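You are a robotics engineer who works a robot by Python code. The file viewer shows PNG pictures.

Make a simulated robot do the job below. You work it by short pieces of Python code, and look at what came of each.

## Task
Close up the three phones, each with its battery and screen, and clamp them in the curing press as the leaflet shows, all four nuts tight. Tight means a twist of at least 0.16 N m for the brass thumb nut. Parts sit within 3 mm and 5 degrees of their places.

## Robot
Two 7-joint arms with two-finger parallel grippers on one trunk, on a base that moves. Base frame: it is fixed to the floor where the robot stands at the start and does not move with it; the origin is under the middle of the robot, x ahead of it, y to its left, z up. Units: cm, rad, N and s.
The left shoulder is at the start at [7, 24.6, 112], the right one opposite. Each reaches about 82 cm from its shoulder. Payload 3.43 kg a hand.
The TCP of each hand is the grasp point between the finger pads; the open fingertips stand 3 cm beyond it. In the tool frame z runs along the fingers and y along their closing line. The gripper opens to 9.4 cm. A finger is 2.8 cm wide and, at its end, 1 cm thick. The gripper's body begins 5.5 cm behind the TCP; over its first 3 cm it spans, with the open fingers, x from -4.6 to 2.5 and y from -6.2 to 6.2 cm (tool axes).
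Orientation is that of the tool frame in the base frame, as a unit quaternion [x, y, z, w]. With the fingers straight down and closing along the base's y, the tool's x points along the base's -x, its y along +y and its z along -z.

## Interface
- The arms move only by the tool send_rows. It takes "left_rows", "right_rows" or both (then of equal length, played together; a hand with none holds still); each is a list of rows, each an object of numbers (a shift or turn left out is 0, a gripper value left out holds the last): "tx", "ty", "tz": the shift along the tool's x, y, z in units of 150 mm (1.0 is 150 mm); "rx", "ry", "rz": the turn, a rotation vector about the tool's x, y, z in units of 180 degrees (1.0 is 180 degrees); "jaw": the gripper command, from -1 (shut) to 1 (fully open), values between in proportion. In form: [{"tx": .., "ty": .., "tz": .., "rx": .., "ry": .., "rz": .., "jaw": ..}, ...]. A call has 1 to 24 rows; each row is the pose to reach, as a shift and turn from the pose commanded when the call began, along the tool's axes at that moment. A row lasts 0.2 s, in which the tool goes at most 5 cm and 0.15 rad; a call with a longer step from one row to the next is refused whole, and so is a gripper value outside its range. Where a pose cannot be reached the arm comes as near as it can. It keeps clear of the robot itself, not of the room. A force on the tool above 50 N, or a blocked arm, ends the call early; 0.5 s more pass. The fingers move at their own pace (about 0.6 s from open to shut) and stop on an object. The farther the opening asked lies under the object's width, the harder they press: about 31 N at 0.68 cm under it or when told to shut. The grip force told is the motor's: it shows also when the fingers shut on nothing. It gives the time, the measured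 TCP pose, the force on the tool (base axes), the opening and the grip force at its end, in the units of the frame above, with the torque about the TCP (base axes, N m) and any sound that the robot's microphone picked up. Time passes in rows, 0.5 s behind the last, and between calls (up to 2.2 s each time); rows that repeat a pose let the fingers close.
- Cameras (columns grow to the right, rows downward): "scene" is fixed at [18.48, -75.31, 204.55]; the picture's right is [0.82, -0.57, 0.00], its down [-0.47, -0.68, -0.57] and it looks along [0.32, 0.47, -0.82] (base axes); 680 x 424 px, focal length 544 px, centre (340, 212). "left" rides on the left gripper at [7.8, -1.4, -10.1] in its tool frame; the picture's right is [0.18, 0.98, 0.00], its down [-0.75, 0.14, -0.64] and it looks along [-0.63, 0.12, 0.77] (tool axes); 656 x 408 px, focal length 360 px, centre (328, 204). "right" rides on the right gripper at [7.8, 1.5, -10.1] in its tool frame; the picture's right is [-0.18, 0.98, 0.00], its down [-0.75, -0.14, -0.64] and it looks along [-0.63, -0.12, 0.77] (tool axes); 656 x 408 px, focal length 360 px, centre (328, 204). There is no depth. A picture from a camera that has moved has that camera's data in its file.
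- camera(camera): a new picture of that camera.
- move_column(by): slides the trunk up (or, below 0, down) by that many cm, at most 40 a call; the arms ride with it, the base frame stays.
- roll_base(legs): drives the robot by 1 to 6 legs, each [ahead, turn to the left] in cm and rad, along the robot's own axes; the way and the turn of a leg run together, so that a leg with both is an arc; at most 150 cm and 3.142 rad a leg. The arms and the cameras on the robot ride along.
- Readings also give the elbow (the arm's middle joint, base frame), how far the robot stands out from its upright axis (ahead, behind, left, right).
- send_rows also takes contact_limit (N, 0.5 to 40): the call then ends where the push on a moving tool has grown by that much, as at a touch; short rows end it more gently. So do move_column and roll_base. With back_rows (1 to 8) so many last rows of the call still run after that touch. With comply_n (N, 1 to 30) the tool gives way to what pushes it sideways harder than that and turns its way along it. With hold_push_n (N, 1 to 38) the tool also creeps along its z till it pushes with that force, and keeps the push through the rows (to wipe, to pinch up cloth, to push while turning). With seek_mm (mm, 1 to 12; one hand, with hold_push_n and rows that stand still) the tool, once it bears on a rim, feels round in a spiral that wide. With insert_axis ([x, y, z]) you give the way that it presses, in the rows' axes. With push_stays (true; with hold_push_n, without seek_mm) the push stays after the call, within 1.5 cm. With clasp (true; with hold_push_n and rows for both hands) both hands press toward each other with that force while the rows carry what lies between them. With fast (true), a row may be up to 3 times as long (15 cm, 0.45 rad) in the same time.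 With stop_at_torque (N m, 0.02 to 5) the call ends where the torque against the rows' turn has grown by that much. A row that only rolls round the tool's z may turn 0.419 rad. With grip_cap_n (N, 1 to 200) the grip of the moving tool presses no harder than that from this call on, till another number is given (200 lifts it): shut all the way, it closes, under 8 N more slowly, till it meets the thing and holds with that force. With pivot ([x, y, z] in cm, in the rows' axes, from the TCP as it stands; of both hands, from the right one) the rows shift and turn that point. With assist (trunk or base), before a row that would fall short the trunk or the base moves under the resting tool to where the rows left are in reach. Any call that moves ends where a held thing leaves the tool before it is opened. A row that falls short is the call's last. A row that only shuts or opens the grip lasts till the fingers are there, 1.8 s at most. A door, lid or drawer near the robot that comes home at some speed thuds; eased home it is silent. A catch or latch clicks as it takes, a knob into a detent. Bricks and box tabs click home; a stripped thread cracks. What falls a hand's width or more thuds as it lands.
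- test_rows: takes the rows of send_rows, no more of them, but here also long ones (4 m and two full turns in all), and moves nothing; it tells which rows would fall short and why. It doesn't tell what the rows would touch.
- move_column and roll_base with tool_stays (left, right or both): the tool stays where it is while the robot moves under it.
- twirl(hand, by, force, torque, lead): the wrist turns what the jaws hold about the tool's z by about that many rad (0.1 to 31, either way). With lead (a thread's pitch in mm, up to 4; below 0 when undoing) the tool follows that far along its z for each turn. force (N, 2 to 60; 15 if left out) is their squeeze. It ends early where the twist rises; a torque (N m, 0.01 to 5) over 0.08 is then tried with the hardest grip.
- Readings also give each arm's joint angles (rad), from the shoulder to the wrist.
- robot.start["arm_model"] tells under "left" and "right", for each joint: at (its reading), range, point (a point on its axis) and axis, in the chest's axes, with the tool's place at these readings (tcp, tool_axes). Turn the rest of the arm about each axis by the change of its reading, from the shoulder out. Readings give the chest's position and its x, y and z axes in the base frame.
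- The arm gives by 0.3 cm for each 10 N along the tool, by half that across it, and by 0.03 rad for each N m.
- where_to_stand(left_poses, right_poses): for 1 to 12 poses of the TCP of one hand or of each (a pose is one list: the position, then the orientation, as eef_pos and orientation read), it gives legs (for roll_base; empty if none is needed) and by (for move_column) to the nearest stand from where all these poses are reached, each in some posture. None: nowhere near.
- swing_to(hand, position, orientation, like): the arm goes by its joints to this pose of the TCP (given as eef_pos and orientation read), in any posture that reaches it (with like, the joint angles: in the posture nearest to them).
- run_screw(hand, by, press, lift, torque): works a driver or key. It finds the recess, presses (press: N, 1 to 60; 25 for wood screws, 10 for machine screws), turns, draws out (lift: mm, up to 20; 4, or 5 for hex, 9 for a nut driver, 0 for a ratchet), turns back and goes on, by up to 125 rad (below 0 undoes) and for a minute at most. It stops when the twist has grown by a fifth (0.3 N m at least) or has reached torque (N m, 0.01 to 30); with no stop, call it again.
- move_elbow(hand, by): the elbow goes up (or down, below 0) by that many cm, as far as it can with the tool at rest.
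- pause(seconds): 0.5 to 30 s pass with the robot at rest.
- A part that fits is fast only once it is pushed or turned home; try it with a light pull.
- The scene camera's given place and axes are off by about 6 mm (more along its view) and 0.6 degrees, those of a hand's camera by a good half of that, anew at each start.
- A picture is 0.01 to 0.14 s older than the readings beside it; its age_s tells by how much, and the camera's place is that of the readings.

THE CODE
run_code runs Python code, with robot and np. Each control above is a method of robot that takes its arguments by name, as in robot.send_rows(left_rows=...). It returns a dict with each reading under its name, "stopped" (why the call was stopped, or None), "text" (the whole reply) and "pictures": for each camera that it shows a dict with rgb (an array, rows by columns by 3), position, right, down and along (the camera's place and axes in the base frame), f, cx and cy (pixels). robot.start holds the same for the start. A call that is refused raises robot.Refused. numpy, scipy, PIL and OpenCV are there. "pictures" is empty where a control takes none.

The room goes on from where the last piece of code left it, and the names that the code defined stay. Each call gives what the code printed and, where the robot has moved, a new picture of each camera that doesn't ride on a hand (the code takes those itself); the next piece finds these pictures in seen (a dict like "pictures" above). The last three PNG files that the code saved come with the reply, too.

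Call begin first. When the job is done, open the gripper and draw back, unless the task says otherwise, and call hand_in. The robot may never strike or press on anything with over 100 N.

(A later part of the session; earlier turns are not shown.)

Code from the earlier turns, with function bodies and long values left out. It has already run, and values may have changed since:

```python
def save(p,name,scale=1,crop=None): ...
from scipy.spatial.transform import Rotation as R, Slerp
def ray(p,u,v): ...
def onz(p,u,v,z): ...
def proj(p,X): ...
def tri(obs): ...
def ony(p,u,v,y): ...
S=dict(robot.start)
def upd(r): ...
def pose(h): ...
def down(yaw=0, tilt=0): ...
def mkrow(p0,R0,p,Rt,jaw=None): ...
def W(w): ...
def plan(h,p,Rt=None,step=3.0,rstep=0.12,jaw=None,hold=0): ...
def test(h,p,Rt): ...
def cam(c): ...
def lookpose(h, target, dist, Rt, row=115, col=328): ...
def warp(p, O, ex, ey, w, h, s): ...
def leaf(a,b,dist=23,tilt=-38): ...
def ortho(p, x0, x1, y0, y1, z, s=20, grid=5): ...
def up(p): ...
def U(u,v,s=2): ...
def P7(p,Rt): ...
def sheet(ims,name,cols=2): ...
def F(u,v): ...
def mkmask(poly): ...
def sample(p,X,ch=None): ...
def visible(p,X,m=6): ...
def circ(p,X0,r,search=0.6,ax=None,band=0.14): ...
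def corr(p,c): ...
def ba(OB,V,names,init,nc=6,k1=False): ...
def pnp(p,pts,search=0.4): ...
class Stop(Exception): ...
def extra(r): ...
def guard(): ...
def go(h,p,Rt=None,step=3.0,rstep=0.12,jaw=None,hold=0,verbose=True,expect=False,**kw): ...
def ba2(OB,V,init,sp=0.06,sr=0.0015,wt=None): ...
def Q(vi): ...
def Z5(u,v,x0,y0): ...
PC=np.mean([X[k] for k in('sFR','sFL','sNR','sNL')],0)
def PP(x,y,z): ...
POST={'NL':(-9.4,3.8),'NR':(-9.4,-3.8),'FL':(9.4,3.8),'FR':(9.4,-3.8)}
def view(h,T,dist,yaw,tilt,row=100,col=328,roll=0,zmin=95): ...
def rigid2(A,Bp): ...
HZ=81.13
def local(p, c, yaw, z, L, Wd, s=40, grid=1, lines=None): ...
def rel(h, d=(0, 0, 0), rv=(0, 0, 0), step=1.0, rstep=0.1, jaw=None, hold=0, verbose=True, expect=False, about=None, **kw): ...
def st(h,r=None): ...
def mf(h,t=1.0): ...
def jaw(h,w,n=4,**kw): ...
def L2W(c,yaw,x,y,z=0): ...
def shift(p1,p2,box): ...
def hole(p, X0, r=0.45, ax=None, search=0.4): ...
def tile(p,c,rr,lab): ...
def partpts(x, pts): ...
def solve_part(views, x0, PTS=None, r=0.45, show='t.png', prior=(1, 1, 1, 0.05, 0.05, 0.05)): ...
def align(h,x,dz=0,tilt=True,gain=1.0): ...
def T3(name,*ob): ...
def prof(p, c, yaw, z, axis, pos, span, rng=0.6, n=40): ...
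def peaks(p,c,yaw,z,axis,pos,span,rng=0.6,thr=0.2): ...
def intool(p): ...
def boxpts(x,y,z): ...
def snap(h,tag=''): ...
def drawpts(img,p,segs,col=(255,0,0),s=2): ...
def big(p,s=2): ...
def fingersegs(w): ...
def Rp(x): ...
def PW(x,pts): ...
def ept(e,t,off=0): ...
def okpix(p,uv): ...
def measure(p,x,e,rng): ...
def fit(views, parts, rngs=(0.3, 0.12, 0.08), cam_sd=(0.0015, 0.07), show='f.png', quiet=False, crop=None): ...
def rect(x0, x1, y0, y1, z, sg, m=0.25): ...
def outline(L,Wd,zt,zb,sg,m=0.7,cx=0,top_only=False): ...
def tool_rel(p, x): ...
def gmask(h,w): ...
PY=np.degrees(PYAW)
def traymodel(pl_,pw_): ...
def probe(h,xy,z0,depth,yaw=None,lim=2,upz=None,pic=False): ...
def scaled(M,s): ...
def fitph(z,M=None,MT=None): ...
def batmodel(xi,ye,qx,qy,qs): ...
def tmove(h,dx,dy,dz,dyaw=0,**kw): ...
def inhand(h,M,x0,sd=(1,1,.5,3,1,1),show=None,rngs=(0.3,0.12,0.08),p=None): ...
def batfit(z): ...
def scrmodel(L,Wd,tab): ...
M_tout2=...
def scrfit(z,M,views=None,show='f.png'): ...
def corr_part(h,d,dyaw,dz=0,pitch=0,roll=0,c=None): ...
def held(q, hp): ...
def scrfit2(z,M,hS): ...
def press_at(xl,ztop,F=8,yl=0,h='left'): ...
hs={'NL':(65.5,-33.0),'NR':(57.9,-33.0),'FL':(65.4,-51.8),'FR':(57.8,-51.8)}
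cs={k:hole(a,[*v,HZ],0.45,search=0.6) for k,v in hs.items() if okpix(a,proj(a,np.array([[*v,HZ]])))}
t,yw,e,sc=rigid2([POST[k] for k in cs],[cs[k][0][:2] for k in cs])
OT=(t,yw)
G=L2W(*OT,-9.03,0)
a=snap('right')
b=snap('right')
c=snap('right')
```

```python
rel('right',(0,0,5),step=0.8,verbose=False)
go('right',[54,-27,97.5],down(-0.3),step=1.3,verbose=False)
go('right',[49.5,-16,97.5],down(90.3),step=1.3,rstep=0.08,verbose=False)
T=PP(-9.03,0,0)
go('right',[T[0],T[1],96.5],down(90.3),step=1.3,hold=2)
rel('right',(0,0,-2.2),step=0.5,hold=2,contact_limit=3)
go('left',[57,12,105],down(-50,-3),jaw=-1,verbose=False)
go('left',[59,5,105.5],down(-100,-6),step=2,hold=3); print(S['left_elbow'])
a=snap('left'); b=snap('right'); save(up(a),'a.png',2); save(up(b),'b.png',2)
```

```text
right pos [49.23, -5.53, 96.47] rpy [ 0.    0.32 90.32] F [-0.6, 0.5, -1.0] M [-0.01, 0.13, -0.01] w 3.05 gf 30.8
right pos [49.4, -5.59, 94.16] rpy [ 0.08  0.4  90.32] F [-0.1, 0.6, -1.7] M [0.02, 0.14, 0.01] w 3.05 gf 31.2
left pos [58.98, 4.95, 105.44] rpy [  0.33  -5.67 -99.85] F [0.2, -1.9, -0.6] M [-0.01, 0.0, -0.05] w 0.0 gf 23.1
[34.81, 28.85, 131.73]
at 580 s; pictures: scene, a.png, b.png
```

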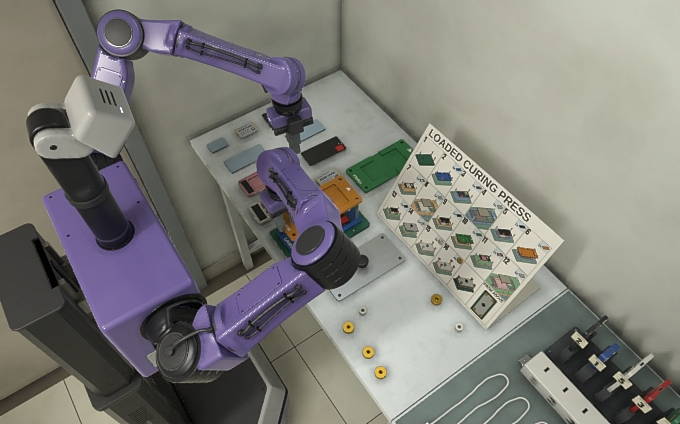

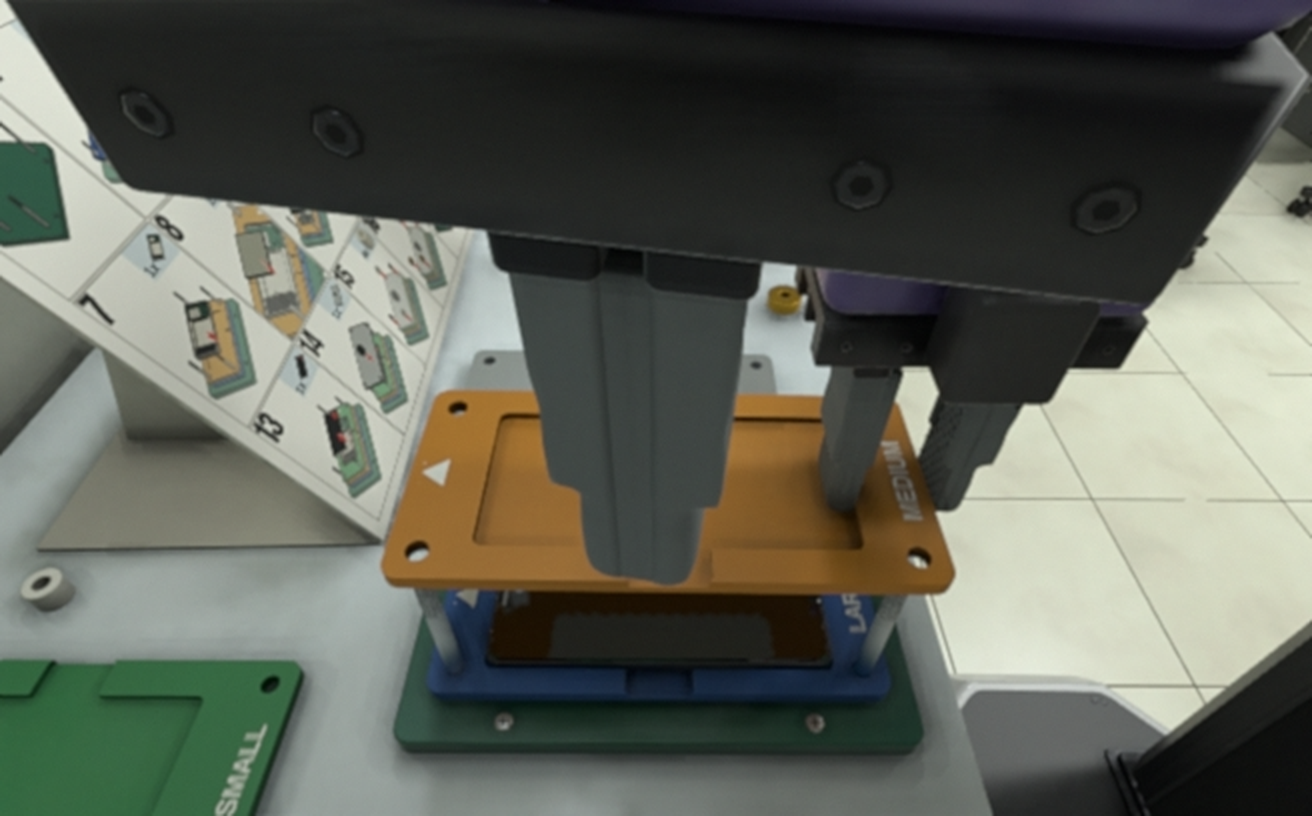

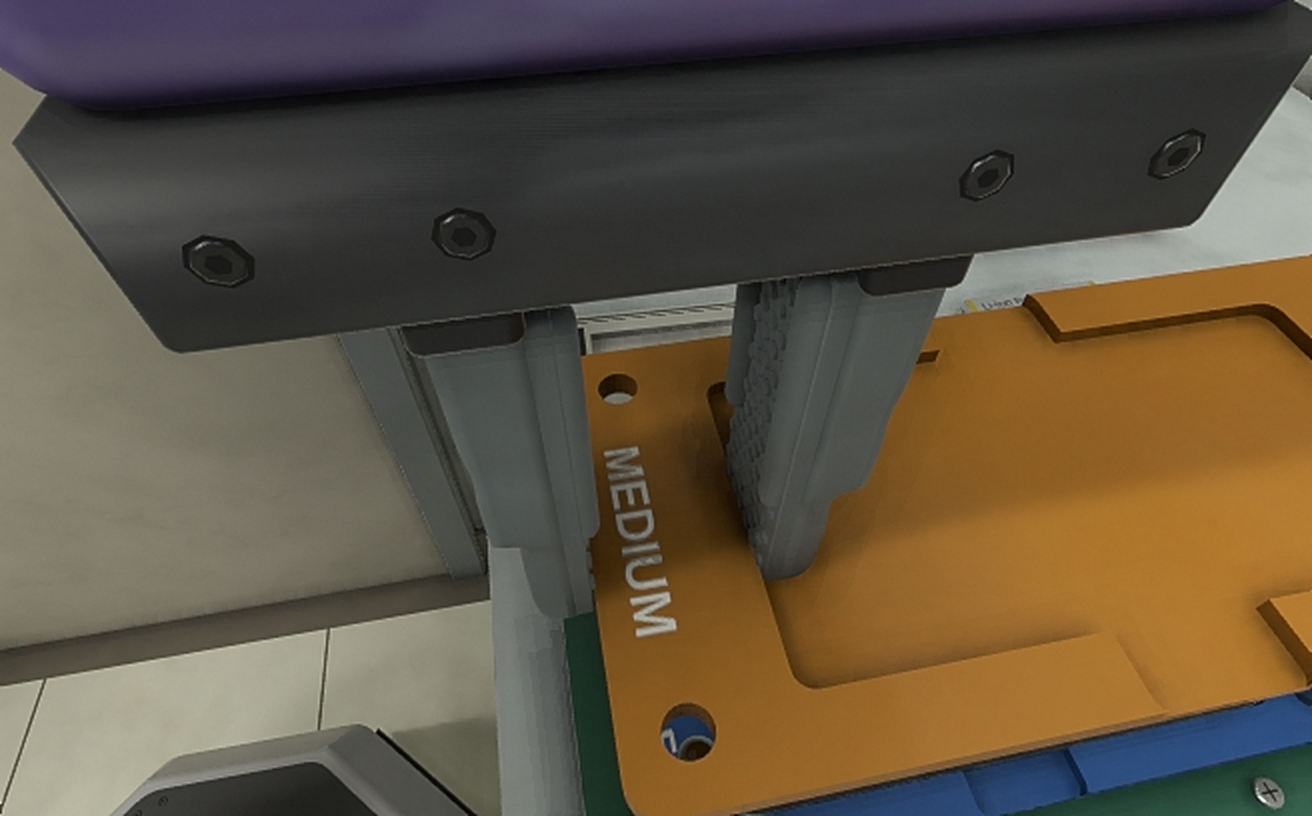

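```python
def trayfit(z):
    a=snap('left'); b=snap('right')
    return solve_part([(a,['sNL','sFL','gR','hNR','hFR'],['NL','FL','FR']),(b,['sFR'],['NL','NR'])],[0,0,z,0,0,0])
xt=trayfit(91.65)
align('right',xt,-0.3,tilt=False)
xt=trayfit(91.35)
```

```text
pose [-0.226 -0.021 91.767] deg [-0.13 -0.46 -0.15] sd [0.02  0.023 0.031] [0.33 0.22 0.12] maxres 0.13
 cam d [[0.05, -0.01, 0.03], [-0.08, 0.08, 0.02]]  holes {'NL': [-0.22, 0.0, 91.68], 'NR': [-0.24, 0.0, 91.7], 'FL': [-0.22, -0.05, 91.83], 'FR': [-0.24, -0.05, 91.85]}
right pos [49.63, -5.62, 93.75] rpy [ 0.    0.32 90.32] F [0.3, 0.6, -1.1] M [0.01, 0.12, -0.02] w 3.05 gf 30.5
pose [ 0.134 -0.055 91.421] deg [-0.01 -0.44 -0.16] sd [0.02  0.023 0.031] [0.33 0.22 0.12] maxres 0.14
 cam d [[0.05, 0.01, 0.04], [-0.03, 0.04, 0.03]]  holes {'NL': [0.14, -0.03, 91.35], 'NR': [0.12, -0.03, 91.35], 'FL': [0.14, -0.08, 91.49], 'FR': [0.12, -0.08, 91.49]}
at 581 s; pictures: scene, t.png
```

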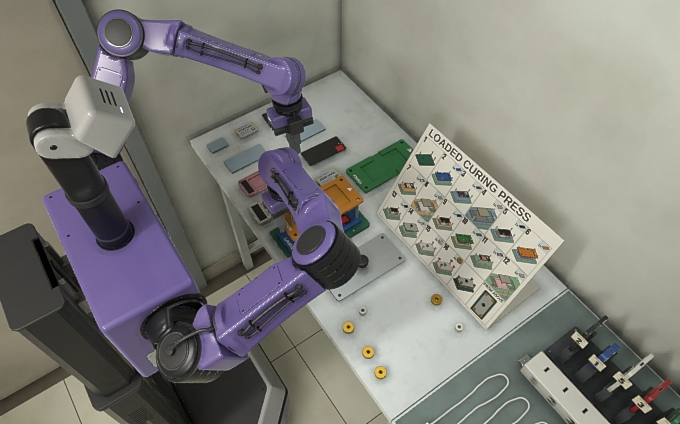

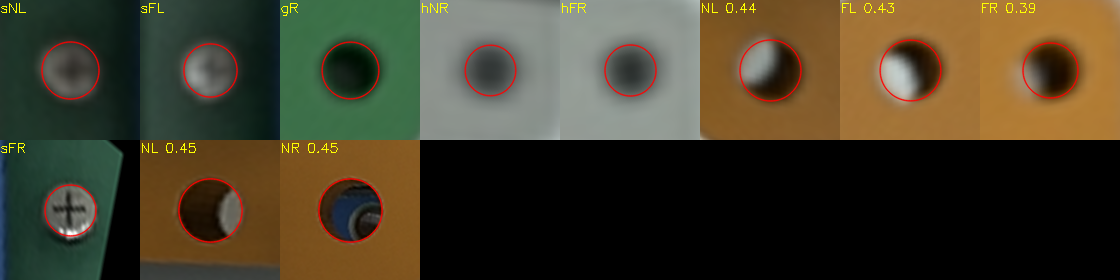

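```python
def holeerr(x): return max(np.linalg.norm((partpts(x,np.array([*v,0]))-PP(*v,0))[:2]) for v in POST.values())
for i in range(4):
    if holeerr(xt)<0.09: break
    align('right',xt,0,tilt=False,gain=0.6); xt=trayfit(xt[2])
print(holeerr(xt))
if holeerr(xt)<0.1:
    r=rel('right',(0,0,-1.7),step=0.1,contact_limit=2.2,expect=True); print(mf('right'),S['right_moment'])
a=snap('left'); save(up(a),'a.png',2)
```

```text
right pos [49.62, -5.62, 93.75] rpy [ 0.    0.32 90.32] F [0.4, 0.2, -1.9] M [-0.03, 0.15, 0.02] w 3.05 gf 31.1
pose [ 0.125 -0.051 91.417] deg [ 0.09 -0.39 -0.17] sd [0.02  0.023 0.03 ] [0.33 0.22 0.11] maxres 0.15
 cam d [[0.05, 0.01, 0.03], [-0.02, 0.04, 0.03]]  holes {'NL': [0.14, -0.02, 91.36], 'NR': [0.11, -0.02, 91.35], 'FL': [0.14, -0.08, 91.49], 'FR': [0.11, -0.08, 91.48]}
right pos [49.6, -5.77, 93.87] rpy [ 0.41  0.24 90.73] F [-0.6, -0.2, -1.2] M [0.0, 0.12, 0.03] w 3.05 gf 31.0
pose [ 0.     0.014 91.416] deg [-0.07 -0.06  0.26] sd [0.021 0.023 0.031] [0.33 0.22 0.12] maxres 0.22
 cam d [[0.04, -0.01, 0.03], [-0.13, 0.07, 0.01]]  holes {'NL': [-0.02, -0.03, 91.4], 'NR': [0.02, -0.03, 91.41], 'FL': [-0.02, 0.06, 91.42], 'FR': [0.02, 0.06, 91.43]}
0.060155316720195445
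['stopped in row 16 (right hand): the force on the tool changed by as much as was asked; the commanded pose now ']
right pos [49.33, -5.65, 92.53] rpy [ 0.33  0.32 90.65] F [0.6, -0.2, -1.1] M [0.0, 0.16, -0.01] w 3.05 gf 31.4
[ 0.14 -0.09 -1.44] [-0.02, 0.15, 0.02]
at 587 s; pictures: scene, t.png, a.png
```

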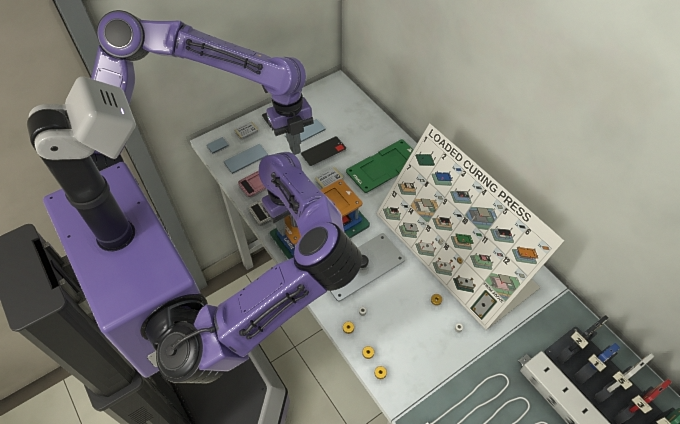

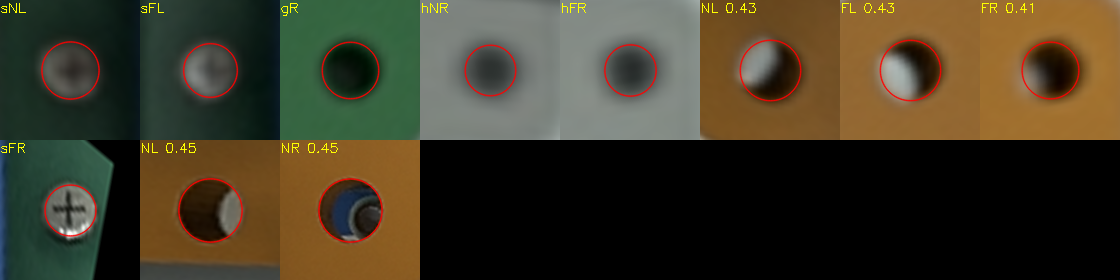

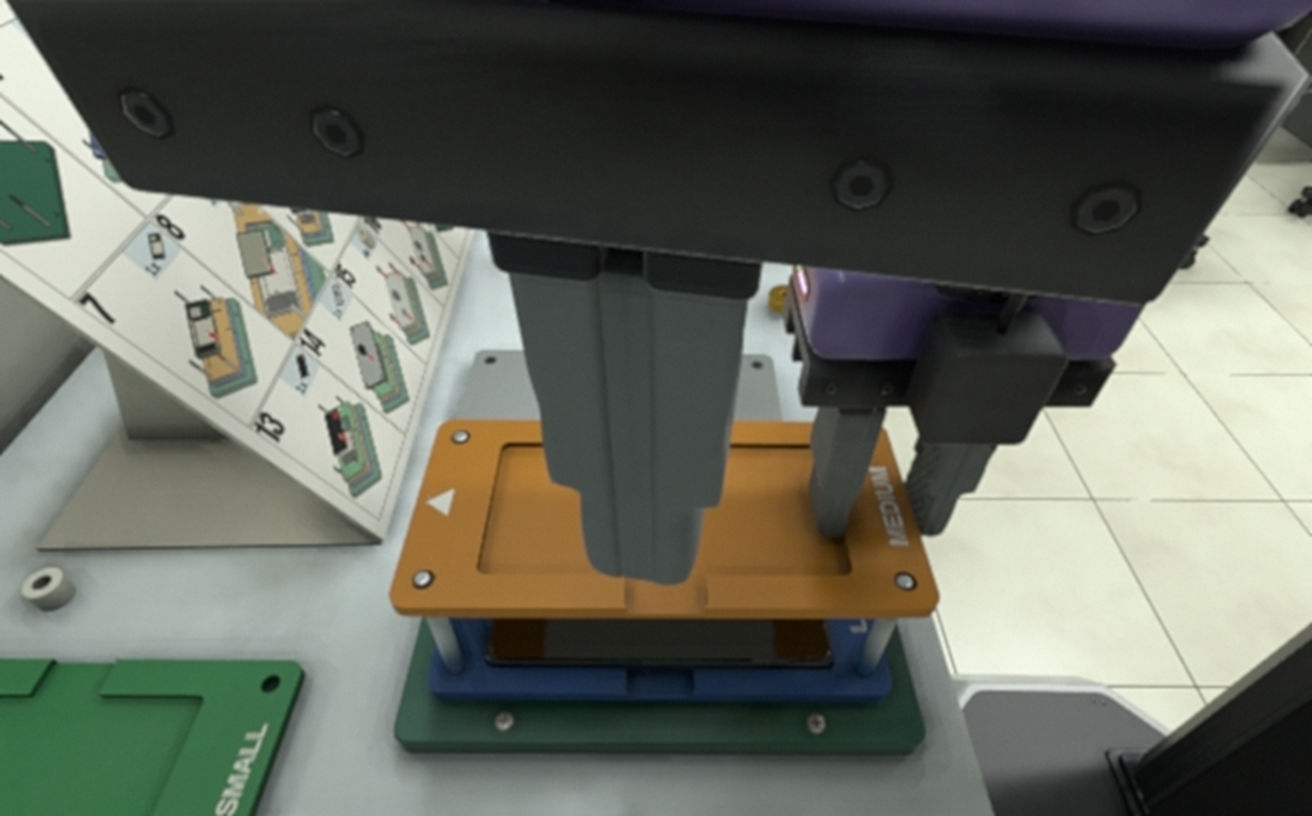

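```python
def slide(h,ztarget):
    for i in range(8):
        dz=pose(h)[0][2]-ztarget-0.5
        if dz<0.15: break
        r=rel(h,(0,0,-min(dz,2.2)),step=0.2,contact_limit=4,expect=True); f=mf(h,0.5); print(f,S[h+'_moment'])
        if r['stopped'] and f[2]>1: raise Stop('bound')
    r=rel(h,(0,0,-1.0),step=0.06,contact_limit=3,expect=True); print(mf(h,0.5),S[h+'_moment'])
slide('right',86.4)
```

```text
right pos [49.52, -5.65, 90.13] rpy [ 0.24  0.24 90.65] F [1.0, -0.2, -1.7] M [0.02, 0.09, -0.08] w 3.05 gf 31.3
[ 1.81  0.12 -0.99] [0.03, 0.11, -0.06]
right pos [49.44, -5.63, 88.07] rpy [ 0.41  0.24 90.65] F [-0.1, -0.8, -1.3] M [-0.02, 0.09, 0.0] w 3.05 gf 31.3
[ 0.03  0.17 -1.13] [0.03, 0.09, 0.0]
right pos [49.4, -5.65, 86.93] rpy [ 0.24  0.24 90.65] F [1.6, 0.9, -1.6] M [0.03, 0.08, -0.01] w 3.05 gf 30.9
[ 1.36  0.32 -0.85] [0.04, 0.08, -0.02]
['stopped in row 11 (right hand): the force on the tool changed by as much as was asked; the commanded pose now ']
right pos [49.48, -5.59, 86.42] rpy [ 0.41  0.24 90.73] F [0.7, -0.6, -1.9] M [0.02, 0.09, 0.02] w 3.05 gf 31.2
[ 0.42 -0.63 -1.85] [0.0, 0.12, 0.0]
at 599 s; pictures: scene
```

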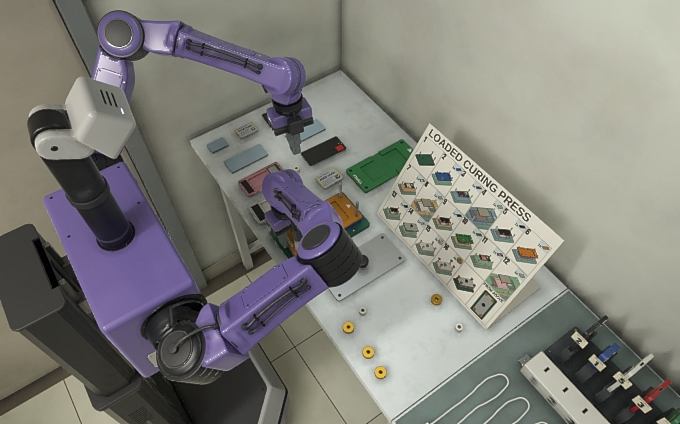

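```python
rel('right',(0,0,-0.1),step=0.05,hold=1); print(mf('right',0.5),S['right_moment'])
jaw('right',4.3)
rel('right',(0,0,11),step=2,verbose=False)
a=snap('left')
go('left',[55,16,100],down(-30,0),jaw=1,verbose=False)
go('right',[58.5,-16,104],down(100,-6),jaw=-1,hold=3,step=2)
b=snap('right')
M_or=traymodel(14.9,7.09)
Ft=fit([(b,['sNR','sFR','gR','gL'],['tr']),(a,['sNL','sFL','gR','hNR','hFR'],['tr'])],{'tr':(M_or,[PC[0],PC[1],83.93,PY,0,0],[.1,.1,.3,.5,.5,.5])})
TRAYP=Ft['tr']
```

```text
right pos [49.48, -5.58, 86.41] rpy [ 0.24  0.24 90.65] F [0.3, 0.2, -0.6] M [-0.01, 0.09, 0.02] w 3.05 gf 30.8
[ 0.51 -0.22 -0.51] [0.02, 0.07, 0.0]
right pos [49.51, -5.57, 86.39] rpy [ 0.08  0.24 90.65] F [0.1, -0.2, 2.3] M [0.03, -0.05, 0.0] w 4.31 gf 0.4
right pos [58.41, -15.84, 104.06] rpy [ 0.13 -6.03 99.82] F [-0.3, 0.0, 0.0] M [0.04, -0.01, -0.02] w 0.02 gf 23.1
tr [58.525 -5.652 84.014  0.492 -0.058  0.12 ] sd [0.02 0.02 0.02 0.12 0.27 0.19] n [29, 31] rms 0.18
circles [('sNR', 0.33), ('sFR', 0.19), ('gR', 0.08), ('gL', 0.09), ('sNL', 0.07), ('sFL', 0.19), ('gR', 0.16), ('hFR', 0.09)] cam [[-0.08, 0.05, 0.02], [0.05, -0.01, 0.05]]
at 612 s; pictures: scene, f.png
```

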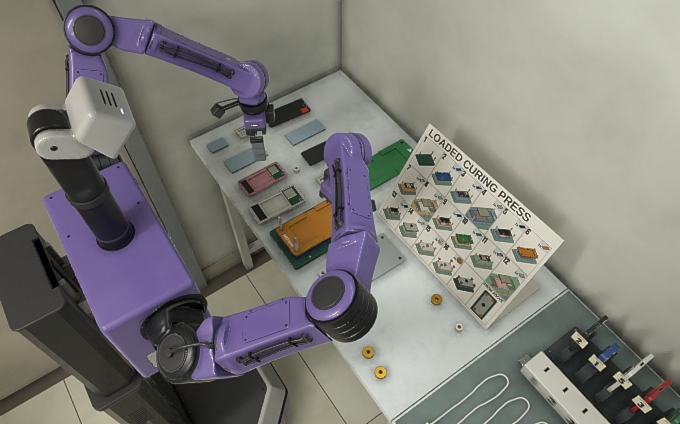

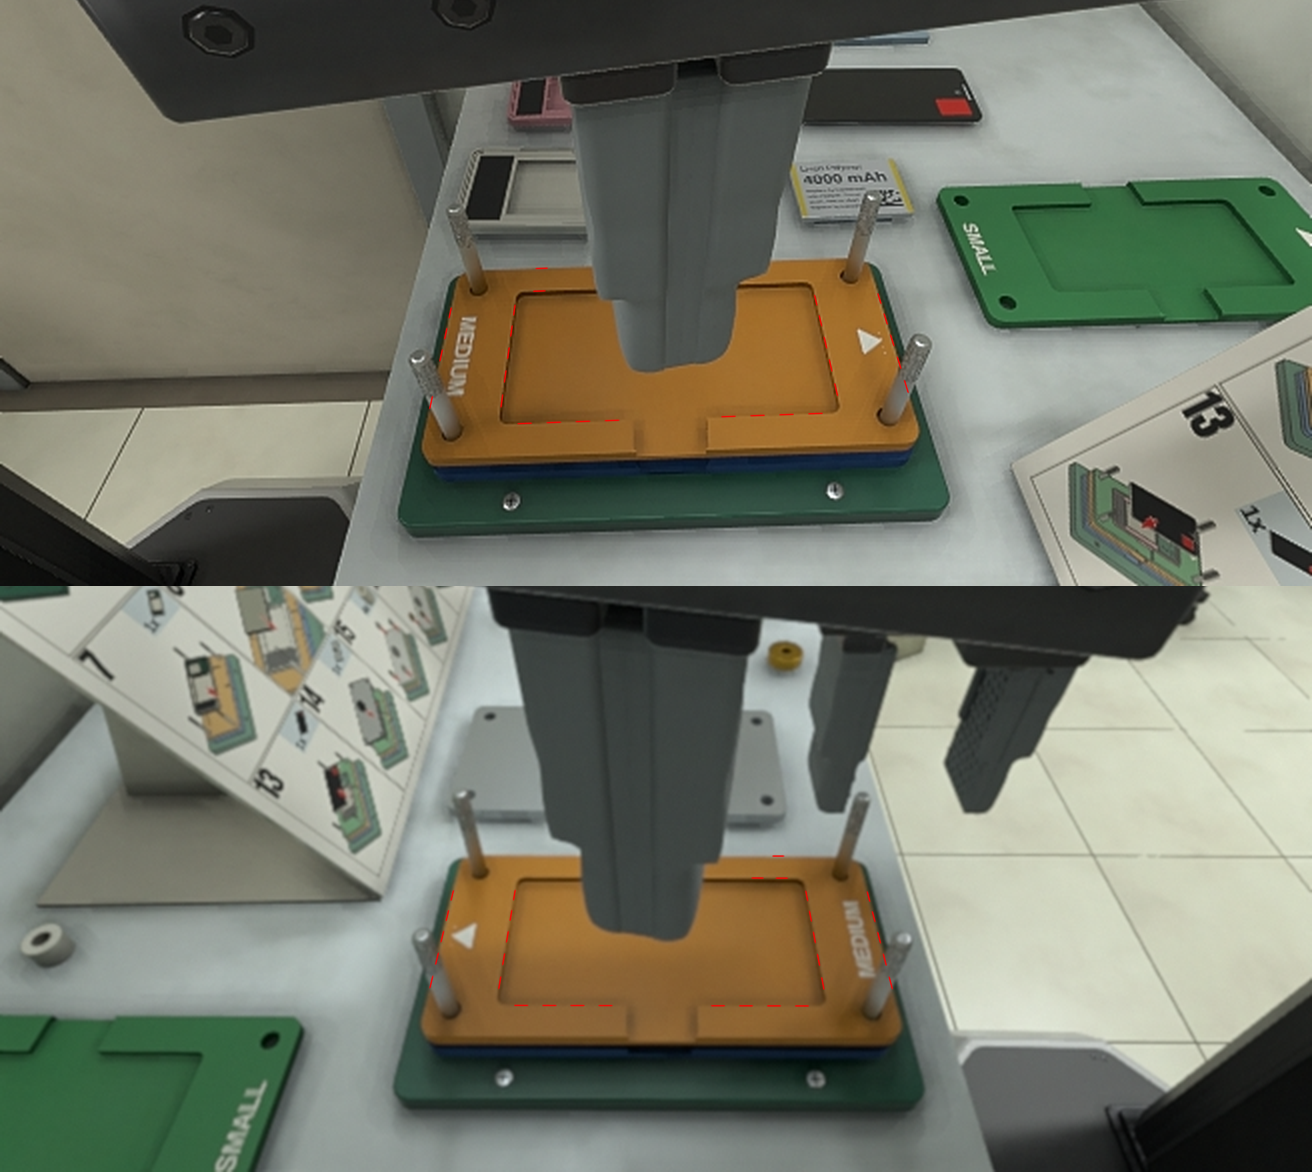

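```python
go('right',[58.5,-26,102],down(100,-8),step=2,verbose=False)
w1=view('left',[55,8.3,81.3],23,0,12,row=110,zmin=90)
w2=view('left',[54.5,8.3,81.3],24,-90,3,row=85,zmin=92)
cw=(54.5,8.2)
sheet([local(p,cw,0,81.3,18,9.5,60) for p in (w1,w2)],'a.png',1)
```

```text
at 621 s; pictures: scene, a.png
```

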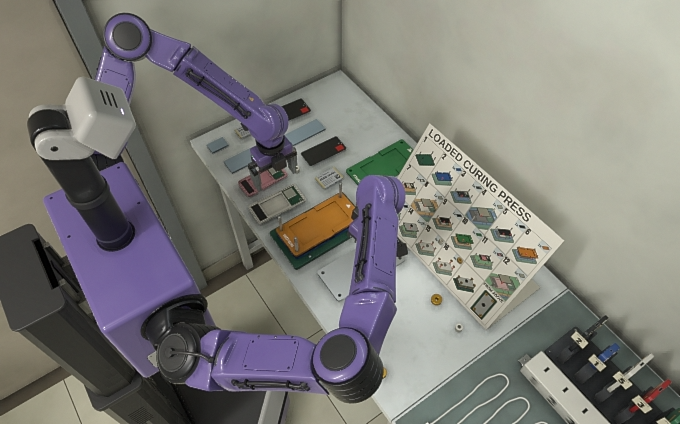

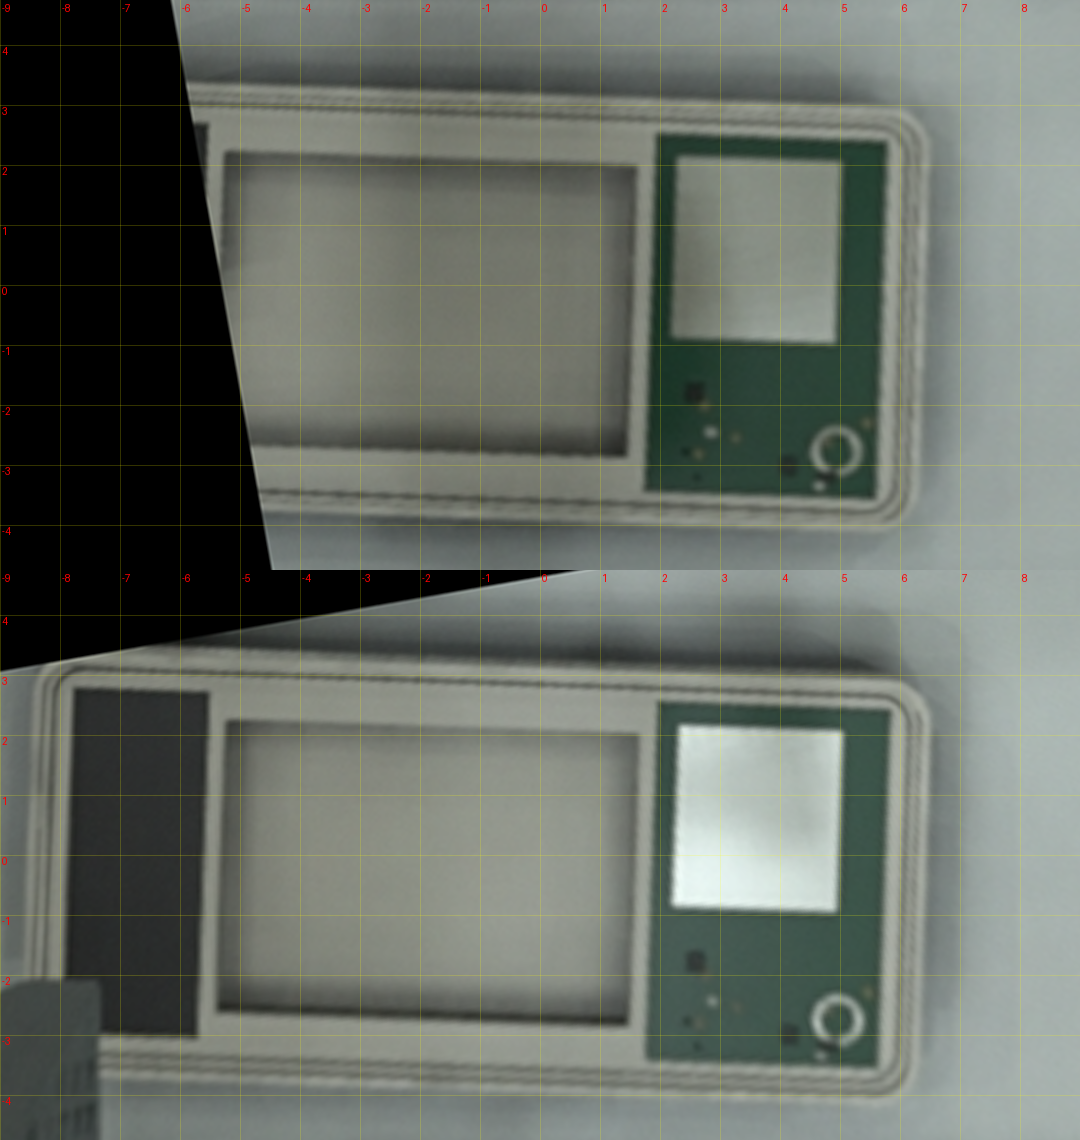

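```python
cw=(53.43,7.87); yw=-1.9
for q in (w1,w2):
    print(R.from_euler('z',-yw,degrees=True).apply(q['position']-[*cw,81.3]))
    for ax,pos,span in [('y',3.3,(-3,-1)),('y',3.3,(4,6)),('y',-3.3,(-3,-1)),('y',-3.3,(4,6)),('y',2.43,(-3,2)),('y',-2.43,(-3,2)),('x',7.2,(-2,2)),('x',-7.2,(-1,2)),('x',2.8,(-2,-1)),('x',-4.4,(-2,2)),('x',3.3,(0,2)),('x',6.05,(0,2)),('y',-0.45,(3.6,5.7)),('y',2.6,(3.6,5.7))]:
        print(' ',ax,pos,span,peaks(q,cw,yw,81.3,ax,pos,span,0.5 if abs(pos)in(3.3,7.2) and span!=(0,2) else 0.3,1.5))
```

```text
[-3.328 -1.672 21.902]
  y 3.3 (-3, -1) [(3.15, -6.8), (3.25, 5.2), (3.41, 3.3), (3.55, -9.3)]
  y 3.3 (4, 6) [(2.97, 11.7), (3.14, -6.1), (3.24, 4.0), (3.39, 1.8), (3.53, -7.8)]
  y -3.3 (-3, -1) [(-3.54, 6.8), (-3.41, -2.8), (-3.27, -6.2), (-3.17, 7.6)]
  y -3.3 (4, 6) [(-3.55, 4.4), (-3.42, -2.0), (-3.29, -4.9), (-3.18, 7.0), (-3.02, -11.0)]
  y 2.43 (-3, 2) [(2.44, 6.8)]
  y -2.43 (-3, 2) [(-2.47, -8.9), (-2.16, 1.9)]
  x 7.2 (-2, 2) [(6.77, 10.5), (7.03, -4.9), (7.14, 2.8), (7.33, 4.3), (7.48, -4.6)]
  x -7.2 (-1, 2) []
  x 2.8 (-2, -1) [(2.62, 8.8), (2.9, -11.1)]
  x -4.4 (-2, 2) [(-4.29, -3.4)]
  x 3.3 (0, 2) [(3.26, 7.9)]
  x 6.05 (0, 2) [(6.0, -9.6)]
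  y -0.45 (3.6, 5.7) [(-0.43, 11.3)]
  y 2.6 (3.6, 5.7) [(2.6, -9.8), (2.88, 2.9)]
[-0.769  7.758 22.399]
  y 3.3 (-3, -1) [(3.17, -8.8), (3.27, 8.3), (3.5, -6.5), (3.62, -7.0)]
  y 3.3 (4, 6) [(3.0, 12.2), (3.16, -8.7), (3.26, 8.1), (3.49, -8.5), (3.61, -5.6)]
  y -3.3 (-3, -1) [(-3.6, 4.2), (-3.45, -5.6), (-3.34, 2.3), (-3.25, -2.6), (-3.14, 4.9)]
  y -3.3 (4, 6) [(-3.62, 2.3), (-3.47, -5.5), (-3.36, 2.4), (-3.26, -2.0), (-3.16, 4.6), (-3.0, -9.2)]
  y 2.43 (-3, 2) [(2.47, 5.5)]
  y -2.43 (-3, 2) [(-2.44, -10.6), (-2.27, 4.8)]
  x 7.2 (-2, 2) [(6.81, 11.4), (7.07, -6.3), (7.18, 3.6), (7.35, 4.0), (7.49, -5.9)]
  x -7.2 (-1, 2) [(-7.49, 4.3), (-7.36, -3.7), (-7.28, 3.0), (-7.18, -5.7), (-7.08, 6.9), (-6.81, -12.2)]
  x 2.8 (-2, -1) [(2.65, 7.5), (2.91, -9.4)]
  x -4.4 (-2, 2) [(-4.54, 12.0), (-4.28, -8.0)]
  x 3.3 (0, 2) [(3.28, 18.2)]
  x 6.05 (0, 2) [(6.03, -15.6)]
  y -0.45 (3.6, 5.7) [(-0.41, 17.8)]
  y 2.6 (3.6, 5.7) [(2.61, -17.2)]
at 621 s; pictures: none, as the robot has not moved
```

```python
M_white=scaled(rect(2.91,6.80,-3.0,3.0,0,-1)+rect(3.28,6.03,-0.42,2.60,0,1)+[('x',-4.54,-2.6,2.6,0,1),('x',-6.81,-2.6,2.6,0,-1),('y',2.455,-3.9,2.3,0,1),('y',-2.455,-3.9,2.3,0,-1),('x',2.64,-2.1,2.1,0,1),('x',-4.28,-2.1,2.1,0,-1)],0.997)
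Fw=fit([(p,[],['ph']) for p in (w1,w2)],{'ph':(M_white,[*cw,81.33,yw,0,0],[1,1,.1,3,.01,.01])},show=None,rngs=(0.15,0.1,0.08)); xw=Fw['ph']
go('left',[54,9,93],down(-40),jaw=W(0.4),verbose=False)
go('left',[53,8,90],down(yw),verbose=False)
zf,pf=probe('left',PW(xw,[-0.8,0,0]),85.0,1.6,yw,lim=2.5,pic=True)
PS=dict(sd=(1,1,.5,3,.1,.1),rngs=(0.2,0.1,0.08))
ht=inhand('left',M_white,[0.8,0,-2.45,0,0,0],p=pf,**PS)
go('left',[xw[0],xw[1],86],down(yw),jaw=W(8.2),hold=4)
hp=inhand('left',M_white,[0,0,-4.65,0,0,0],**PS)
tmove('left',hp[0],hp[1]-0.05,0,hp[3]+0.2,hold=3)
hp=inhand('left',M_white,[0,0,hp[2],0,0,0],**PS)
tmove('left',hp[0],hp[1]-0.05,hp[2]-ht[2]+0.08,step=0.25,contact_limit=3,hold=2)
hp=inhand('left',M_white,[0,0,ht[2]-0.08,0,0,0],show='f.png',**PS)
```

```text
ph [53.423  7.883 81.356 -1.964  0.     0.   ] sd [0.06 0.06 0.05 0.1  0.01 0.01] n [36, 47] rms 0.1
circles [] cam [[0.02, 0.02, -0.01], [-0.01, -0.0, 0.04]]
['stopped in row 19 (left hand): the force on the tool changed by as much as was asked; the commanded pose now l']
touch [52.67, 7.97, 83.79] [-0.48 -0.25  0.59]
in hand [ 0.639  0.062 -2.38  -0.157  0.003  0.   ] n 17 rms 0.08
left pos [53.6, 7.93, 86.12] rpy [-0.11 -0.12 -1.95] F [0.2, 0.2, 0.4] M [0.0, -0.02, 0.0] w 8.15 gf 0.1
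in hand [-0.186  0.01  -4.666 -0.128  0.002  0.035] n 41 rms 0.18
left pos [53.31, 7.9, 86.12] rpy [-0.11 -0.23 -1.95] F [-0.5, -1.0, 0.3] M [-0.01, 0.0, 0.03] w 8.15 gf 0.1
in hand [ 0.035  0.068 -4.638 -0.121  0.001  0.039] n 43 rms 0.18
left pos [53.29, 7.99, 83.81] rpy [-0.11 -0.23 -1.95] F [0.0, 0.3, 0.2] M [0.0, -0.01, 0.02] w 8.15 gf 0.0
in hand [ 0.017 -0.035 -2.4   -0.126  0.005  0.06 ] n 44 rms 0.19
at 638 s; pictures: scene, f.png
```

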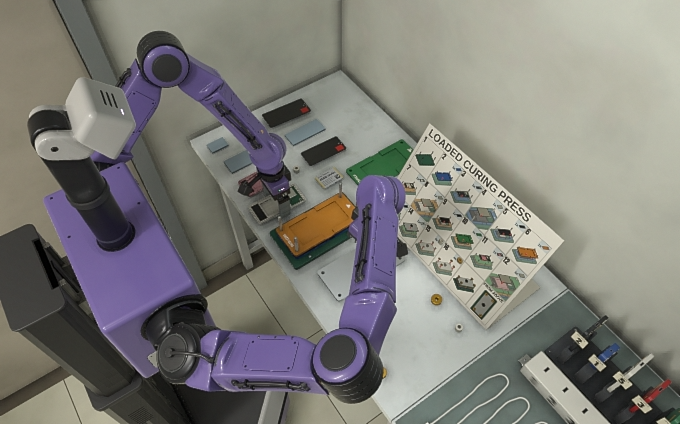

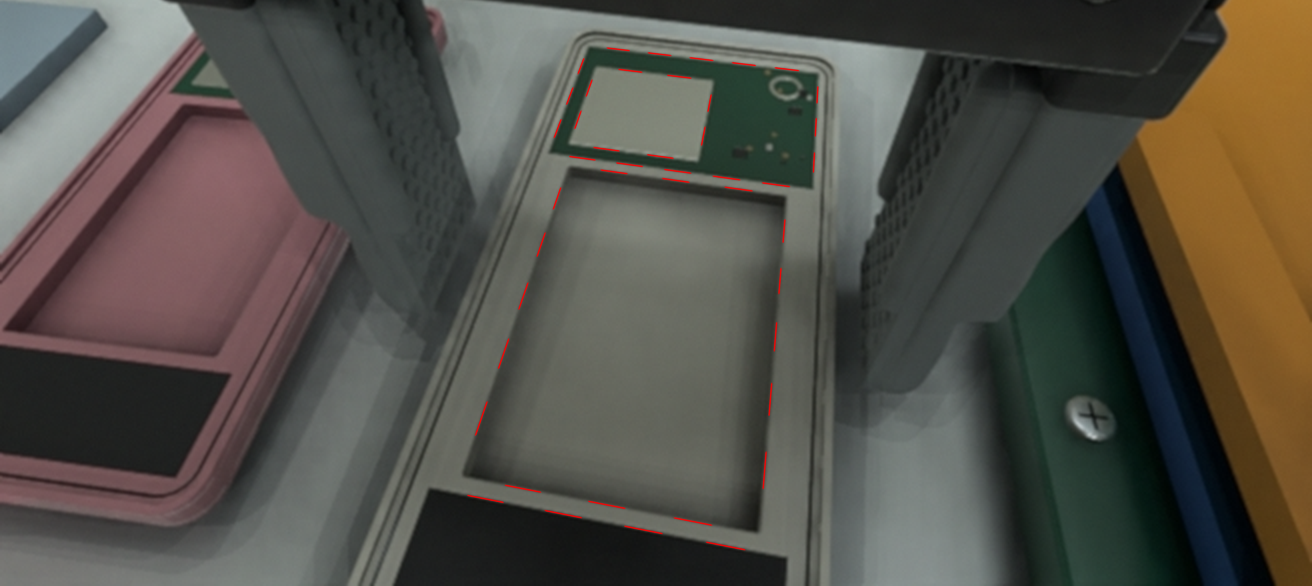

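```python
rel('left',(0,-0.06,0.04),hold=1,verbose=False)
jaw('left',0,n=8,grip_cap_n=22)
PS2=dict(sd=(1,1,.5,3,1,1),rngs=(0.15,0.1,0.08))
h0=inhand('left',M_white,hp,**PS2)
rel('left',(0,0,0.6),step=0.2,hold=1); print(mf('left',3)); h1=inhand('left',M_white,h0,**PS2)
assert abs(h1[2]-h0[2])<0.04
rel('left',(1.5,0,4),step=0.7,verbose=False); h1=inhand('left',M_white,h0,**PS2)
go('left',[57,7,96],down(TRAYP[3]),step=1.2,verbose=False)
go('left',[TRAYP[0],TRAYP[1]-0.05,96],down(TRAYP[3]+0.15),step=1.2,hold=2)
h1=inhand('left',M_white,h0,**PS2)
rel('left',(0,0,-8.3),step=0.5,contact_limit=3,hold=1)
go('right',[58.5,-20,99],down(100,-8),step=1.5,hold=3,jaw=-1)
def phfit(z,M,show='f.png'):
    a=snap('left'); b=snap('right')
    F_=fit([(b,['sNR','sFR','gR','gL','hNL','hFL'],['ph','tr']),(a,[],['ph','tr'])],{'ph':(M,[TRAYP[0],TRAYP[1],z,TRAYP[3],0,0],[1,1,.4,3,.4,.4]),'tr':(M_tout2,TRAYP*[1,1,1,1,0,0],[.02,.02,.02,.08,.01,.01])},rngs=(0.25,0.12,0.08),show=show)
    d=Rp(F_['tr']).inv().apply(F_['ph'][:3]-F_['tr'][:3]); dy=F_['ph'][3]-F_['tr'][3]; print('phone off',d,'yaw',round(dy,2)); return d,dy,F_['ph']
d,dy,x=phfit(pose('left')[0][2]-2.42,M_white)
```

```text
left pos [53.3, 7.98, 84.01] rpy [-0.11 -0.12 -1.95] F [-0.8, 0.2, 1.7] M [-0.03, 0.01, 0.02] w 6.96 gf 19.0
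in hand [ 0.01   0.049 -2.468 -0.136  0.032  0.148] n 44 rms 0.18
left pos [53.28, 7.93, 84.39] rpy [-0.11 -0.12 -1.95] F [0.2, -0.9, -0.4] M [-0.04, -0.01, -0.02] w 6.96 gf 18.4
[ 0.02  0.03 -0.78]
in hand [ 0.009  0.048 -2.466 -0.138  0.026  0.163] n 44 rms 0.17
in hand [ 0.011  0.048 -2.47  -0.133  0.034  0.132] n 44 rms 0.18
left pos [58.46, -5.77, 95.63] rpy [0.   0.   0.92] F [0.2, 0.6, -1.0] M [0.01, -0.04, 0.0] w 6.96 gf 18.6
in hand [ 0.002  0.036 -2.445 -0.044  0.119  0.315] n 44 rms 0.19
left pos [58.64, -5.54, 87.55] rpy [0.   0.   0.92] F [-0.1, -0.5, 0.2] M [0.01, 0.02, 0.0] w 6.96 gf 18.4
right pos [58.47, -20.02, 98.81] rpy [-0.01 -7.65 99.92] F [0.3, -0.2, -0.5] M [0.04, 0.0, 0.0] w 0.02 gf 23.4
ph [58.632 -5.614 85.035  0.873 -0.001  0.186] sd [0.02 0.02 0.03 0.1  0.24 0.16] n [7, 44] rms 0.18
tr [58.528 -5.647 84.029  0.503  0.    -0.   ] sd [0.01 0.02 0.02 0.07 0.01 0.01] n [10, 6] rms 0.2
circles [('sNR', 0.4), ('sFR', 0.04), ('gR', 0.04), ('gL', 0.24), ('hNL', 0.12), ('hFL', 0.1)] cam [[-0.02, 0.01, -0.06], [-0.1, -0.09, 0.03]]
phone off [0.104 0.032 1.006] yaw 0.37
at 657 s; pictures: scene, f.png
```

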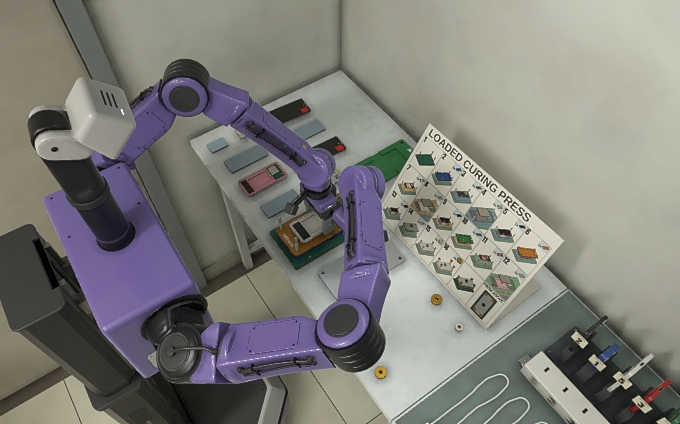

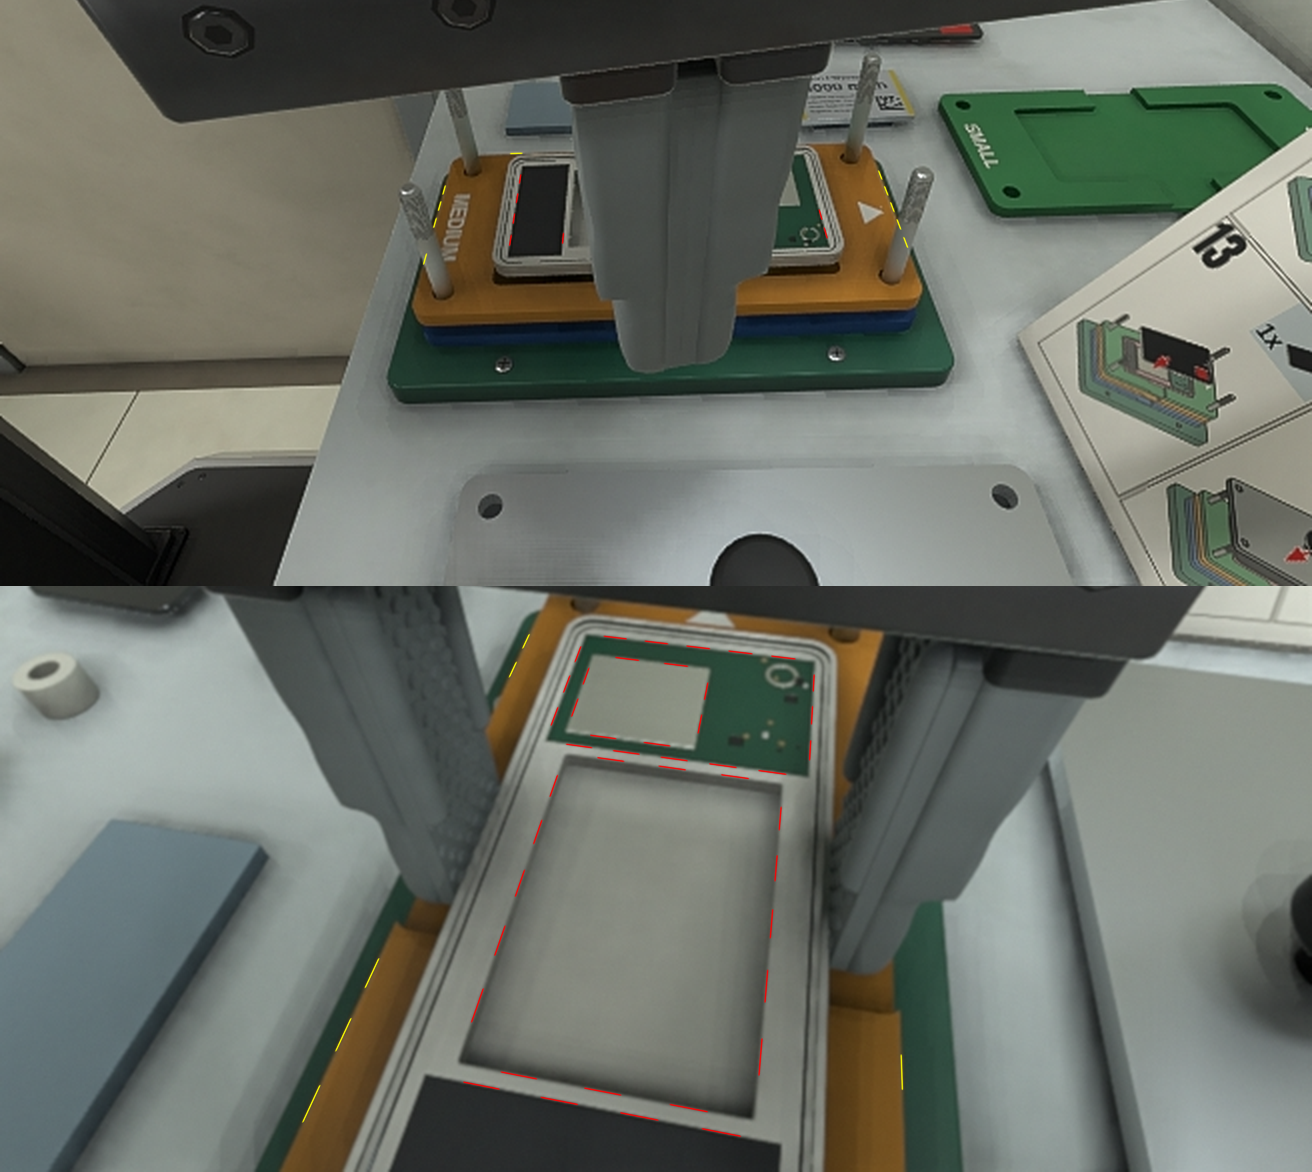

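```python
corr_part('left',d,dy,-0.25,c=x[:3])
d,dy,x=phfit(x[2]-0.25,M_white)
for i in range(3):
    if np.abs(d[:2]).max()<0.06 and abs(dy)<0.3: break
    corr_part('left',d*0.7,dy*0.7,0,c=x[:3]); d,dy,x=phfit(x[2],M_white)
if np.abs(d[:2]).max()<0.08:
    r=rel('left',(0,0,-(d[2]-0.02)),step=0.05,contact_limit=3,expect=True); print(mf('left'),S['left_moment'])
    d,dy,x=phfit(x[2]-0.5,M_white)
```

```text
left pos [58.53, -5.53, 87.28] rpy [-0.   -0.11  0.92] F [-0.4, -0.3, -1.4] M [0.03, -0.02, 0.01] w 6.96 gf 18.6
ph [58.514 -5.635 84.744  0.867  0.06   0.197] sd [0.02 0.02 0.03 0.1  0.24 0.16] n [7, 44] rms 0.18
tr [58.528 -5.651 84.021  0.503 -0.    -0.   ] sd [0.01 0.02 0.02 0.07 0.01 0.01] n [12, 6] rms 0.25
circles [('sNR', 0.22), ('sFR', 0.21), ('gR', 0.07), ('gL', 0.21), ('hNL', 0.07), ('hFL', 0.07)] cam [[-0.01, 0.01, -0.04], [-0.06, 0.02, -0.03]]
phone off [-0.013  0.016  0.723] yaw 0.36
left pos [58.46, -5.72, 87.24] rpy [ 0.69 -0.    0.23] F [0.3, -0.8, -0.5] M [-0.03, -0.03, 0.03] w 6.96 gf 18.8
ph [58.475 -5.696 84.755  0.326  0.481  0.352] sd [0.02 0.02 0.03 0.1  0.24 0.16] n [7, 44] rms 0.19
tr [58.527 -5.644 84.02   0.49  -0.    -0.   ] sd [0.01 0.02 0.02 0.07 0.01 0.01] n [12, 6] rms 0.25
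circles [('sNR', 0.24), ('sFR', 0.24), ('gR', 0.05), ('gL', 0.18), ('hNL', 0.06), ('hFL', 0.06)] cam [[-0.01, 0.01, -0.04], [-0.17, -0.0, -0.03]]
phone off [-0.053 -0.051  0.734] yaw -0.16
left pos [58.59, -5.72, 86.78] rpy [ 0.46 -0.12  0.46] F [-0.2, -0.4, 1.8] M [-0.06, -0.07, 0.01] w 6.96 gf 19.0
[-0.32  0.41  0.64] [-0.05, -0.12, 0.01]
ph [58.602 -5.711 84.188  0.374  0.488  0.205] sd [0.02 0.02 0.03 0.1  0.24 0.16] n [8, 44] rms 0.19
tr [58.533 -5.647 84.025  0.442 -0.     0.   ] sd [0.01 0.02 0.02 0.07 0.01 0.01] n [12, 6] rms 0.28
circles [('sNR', 0.07), ('sFR', 0.2), ('gR', 0.04), ('gL', 0.19), ('hNL', 0.06), ('hFL', 0.08)] cam [[-0.03, 0.02, -0.04], [-0.11, -0.08, -0.02]]
phone off [ 0.069 -0.065  0.163] yaw -0.07
at 663 s; pictures: scene, f.png
```

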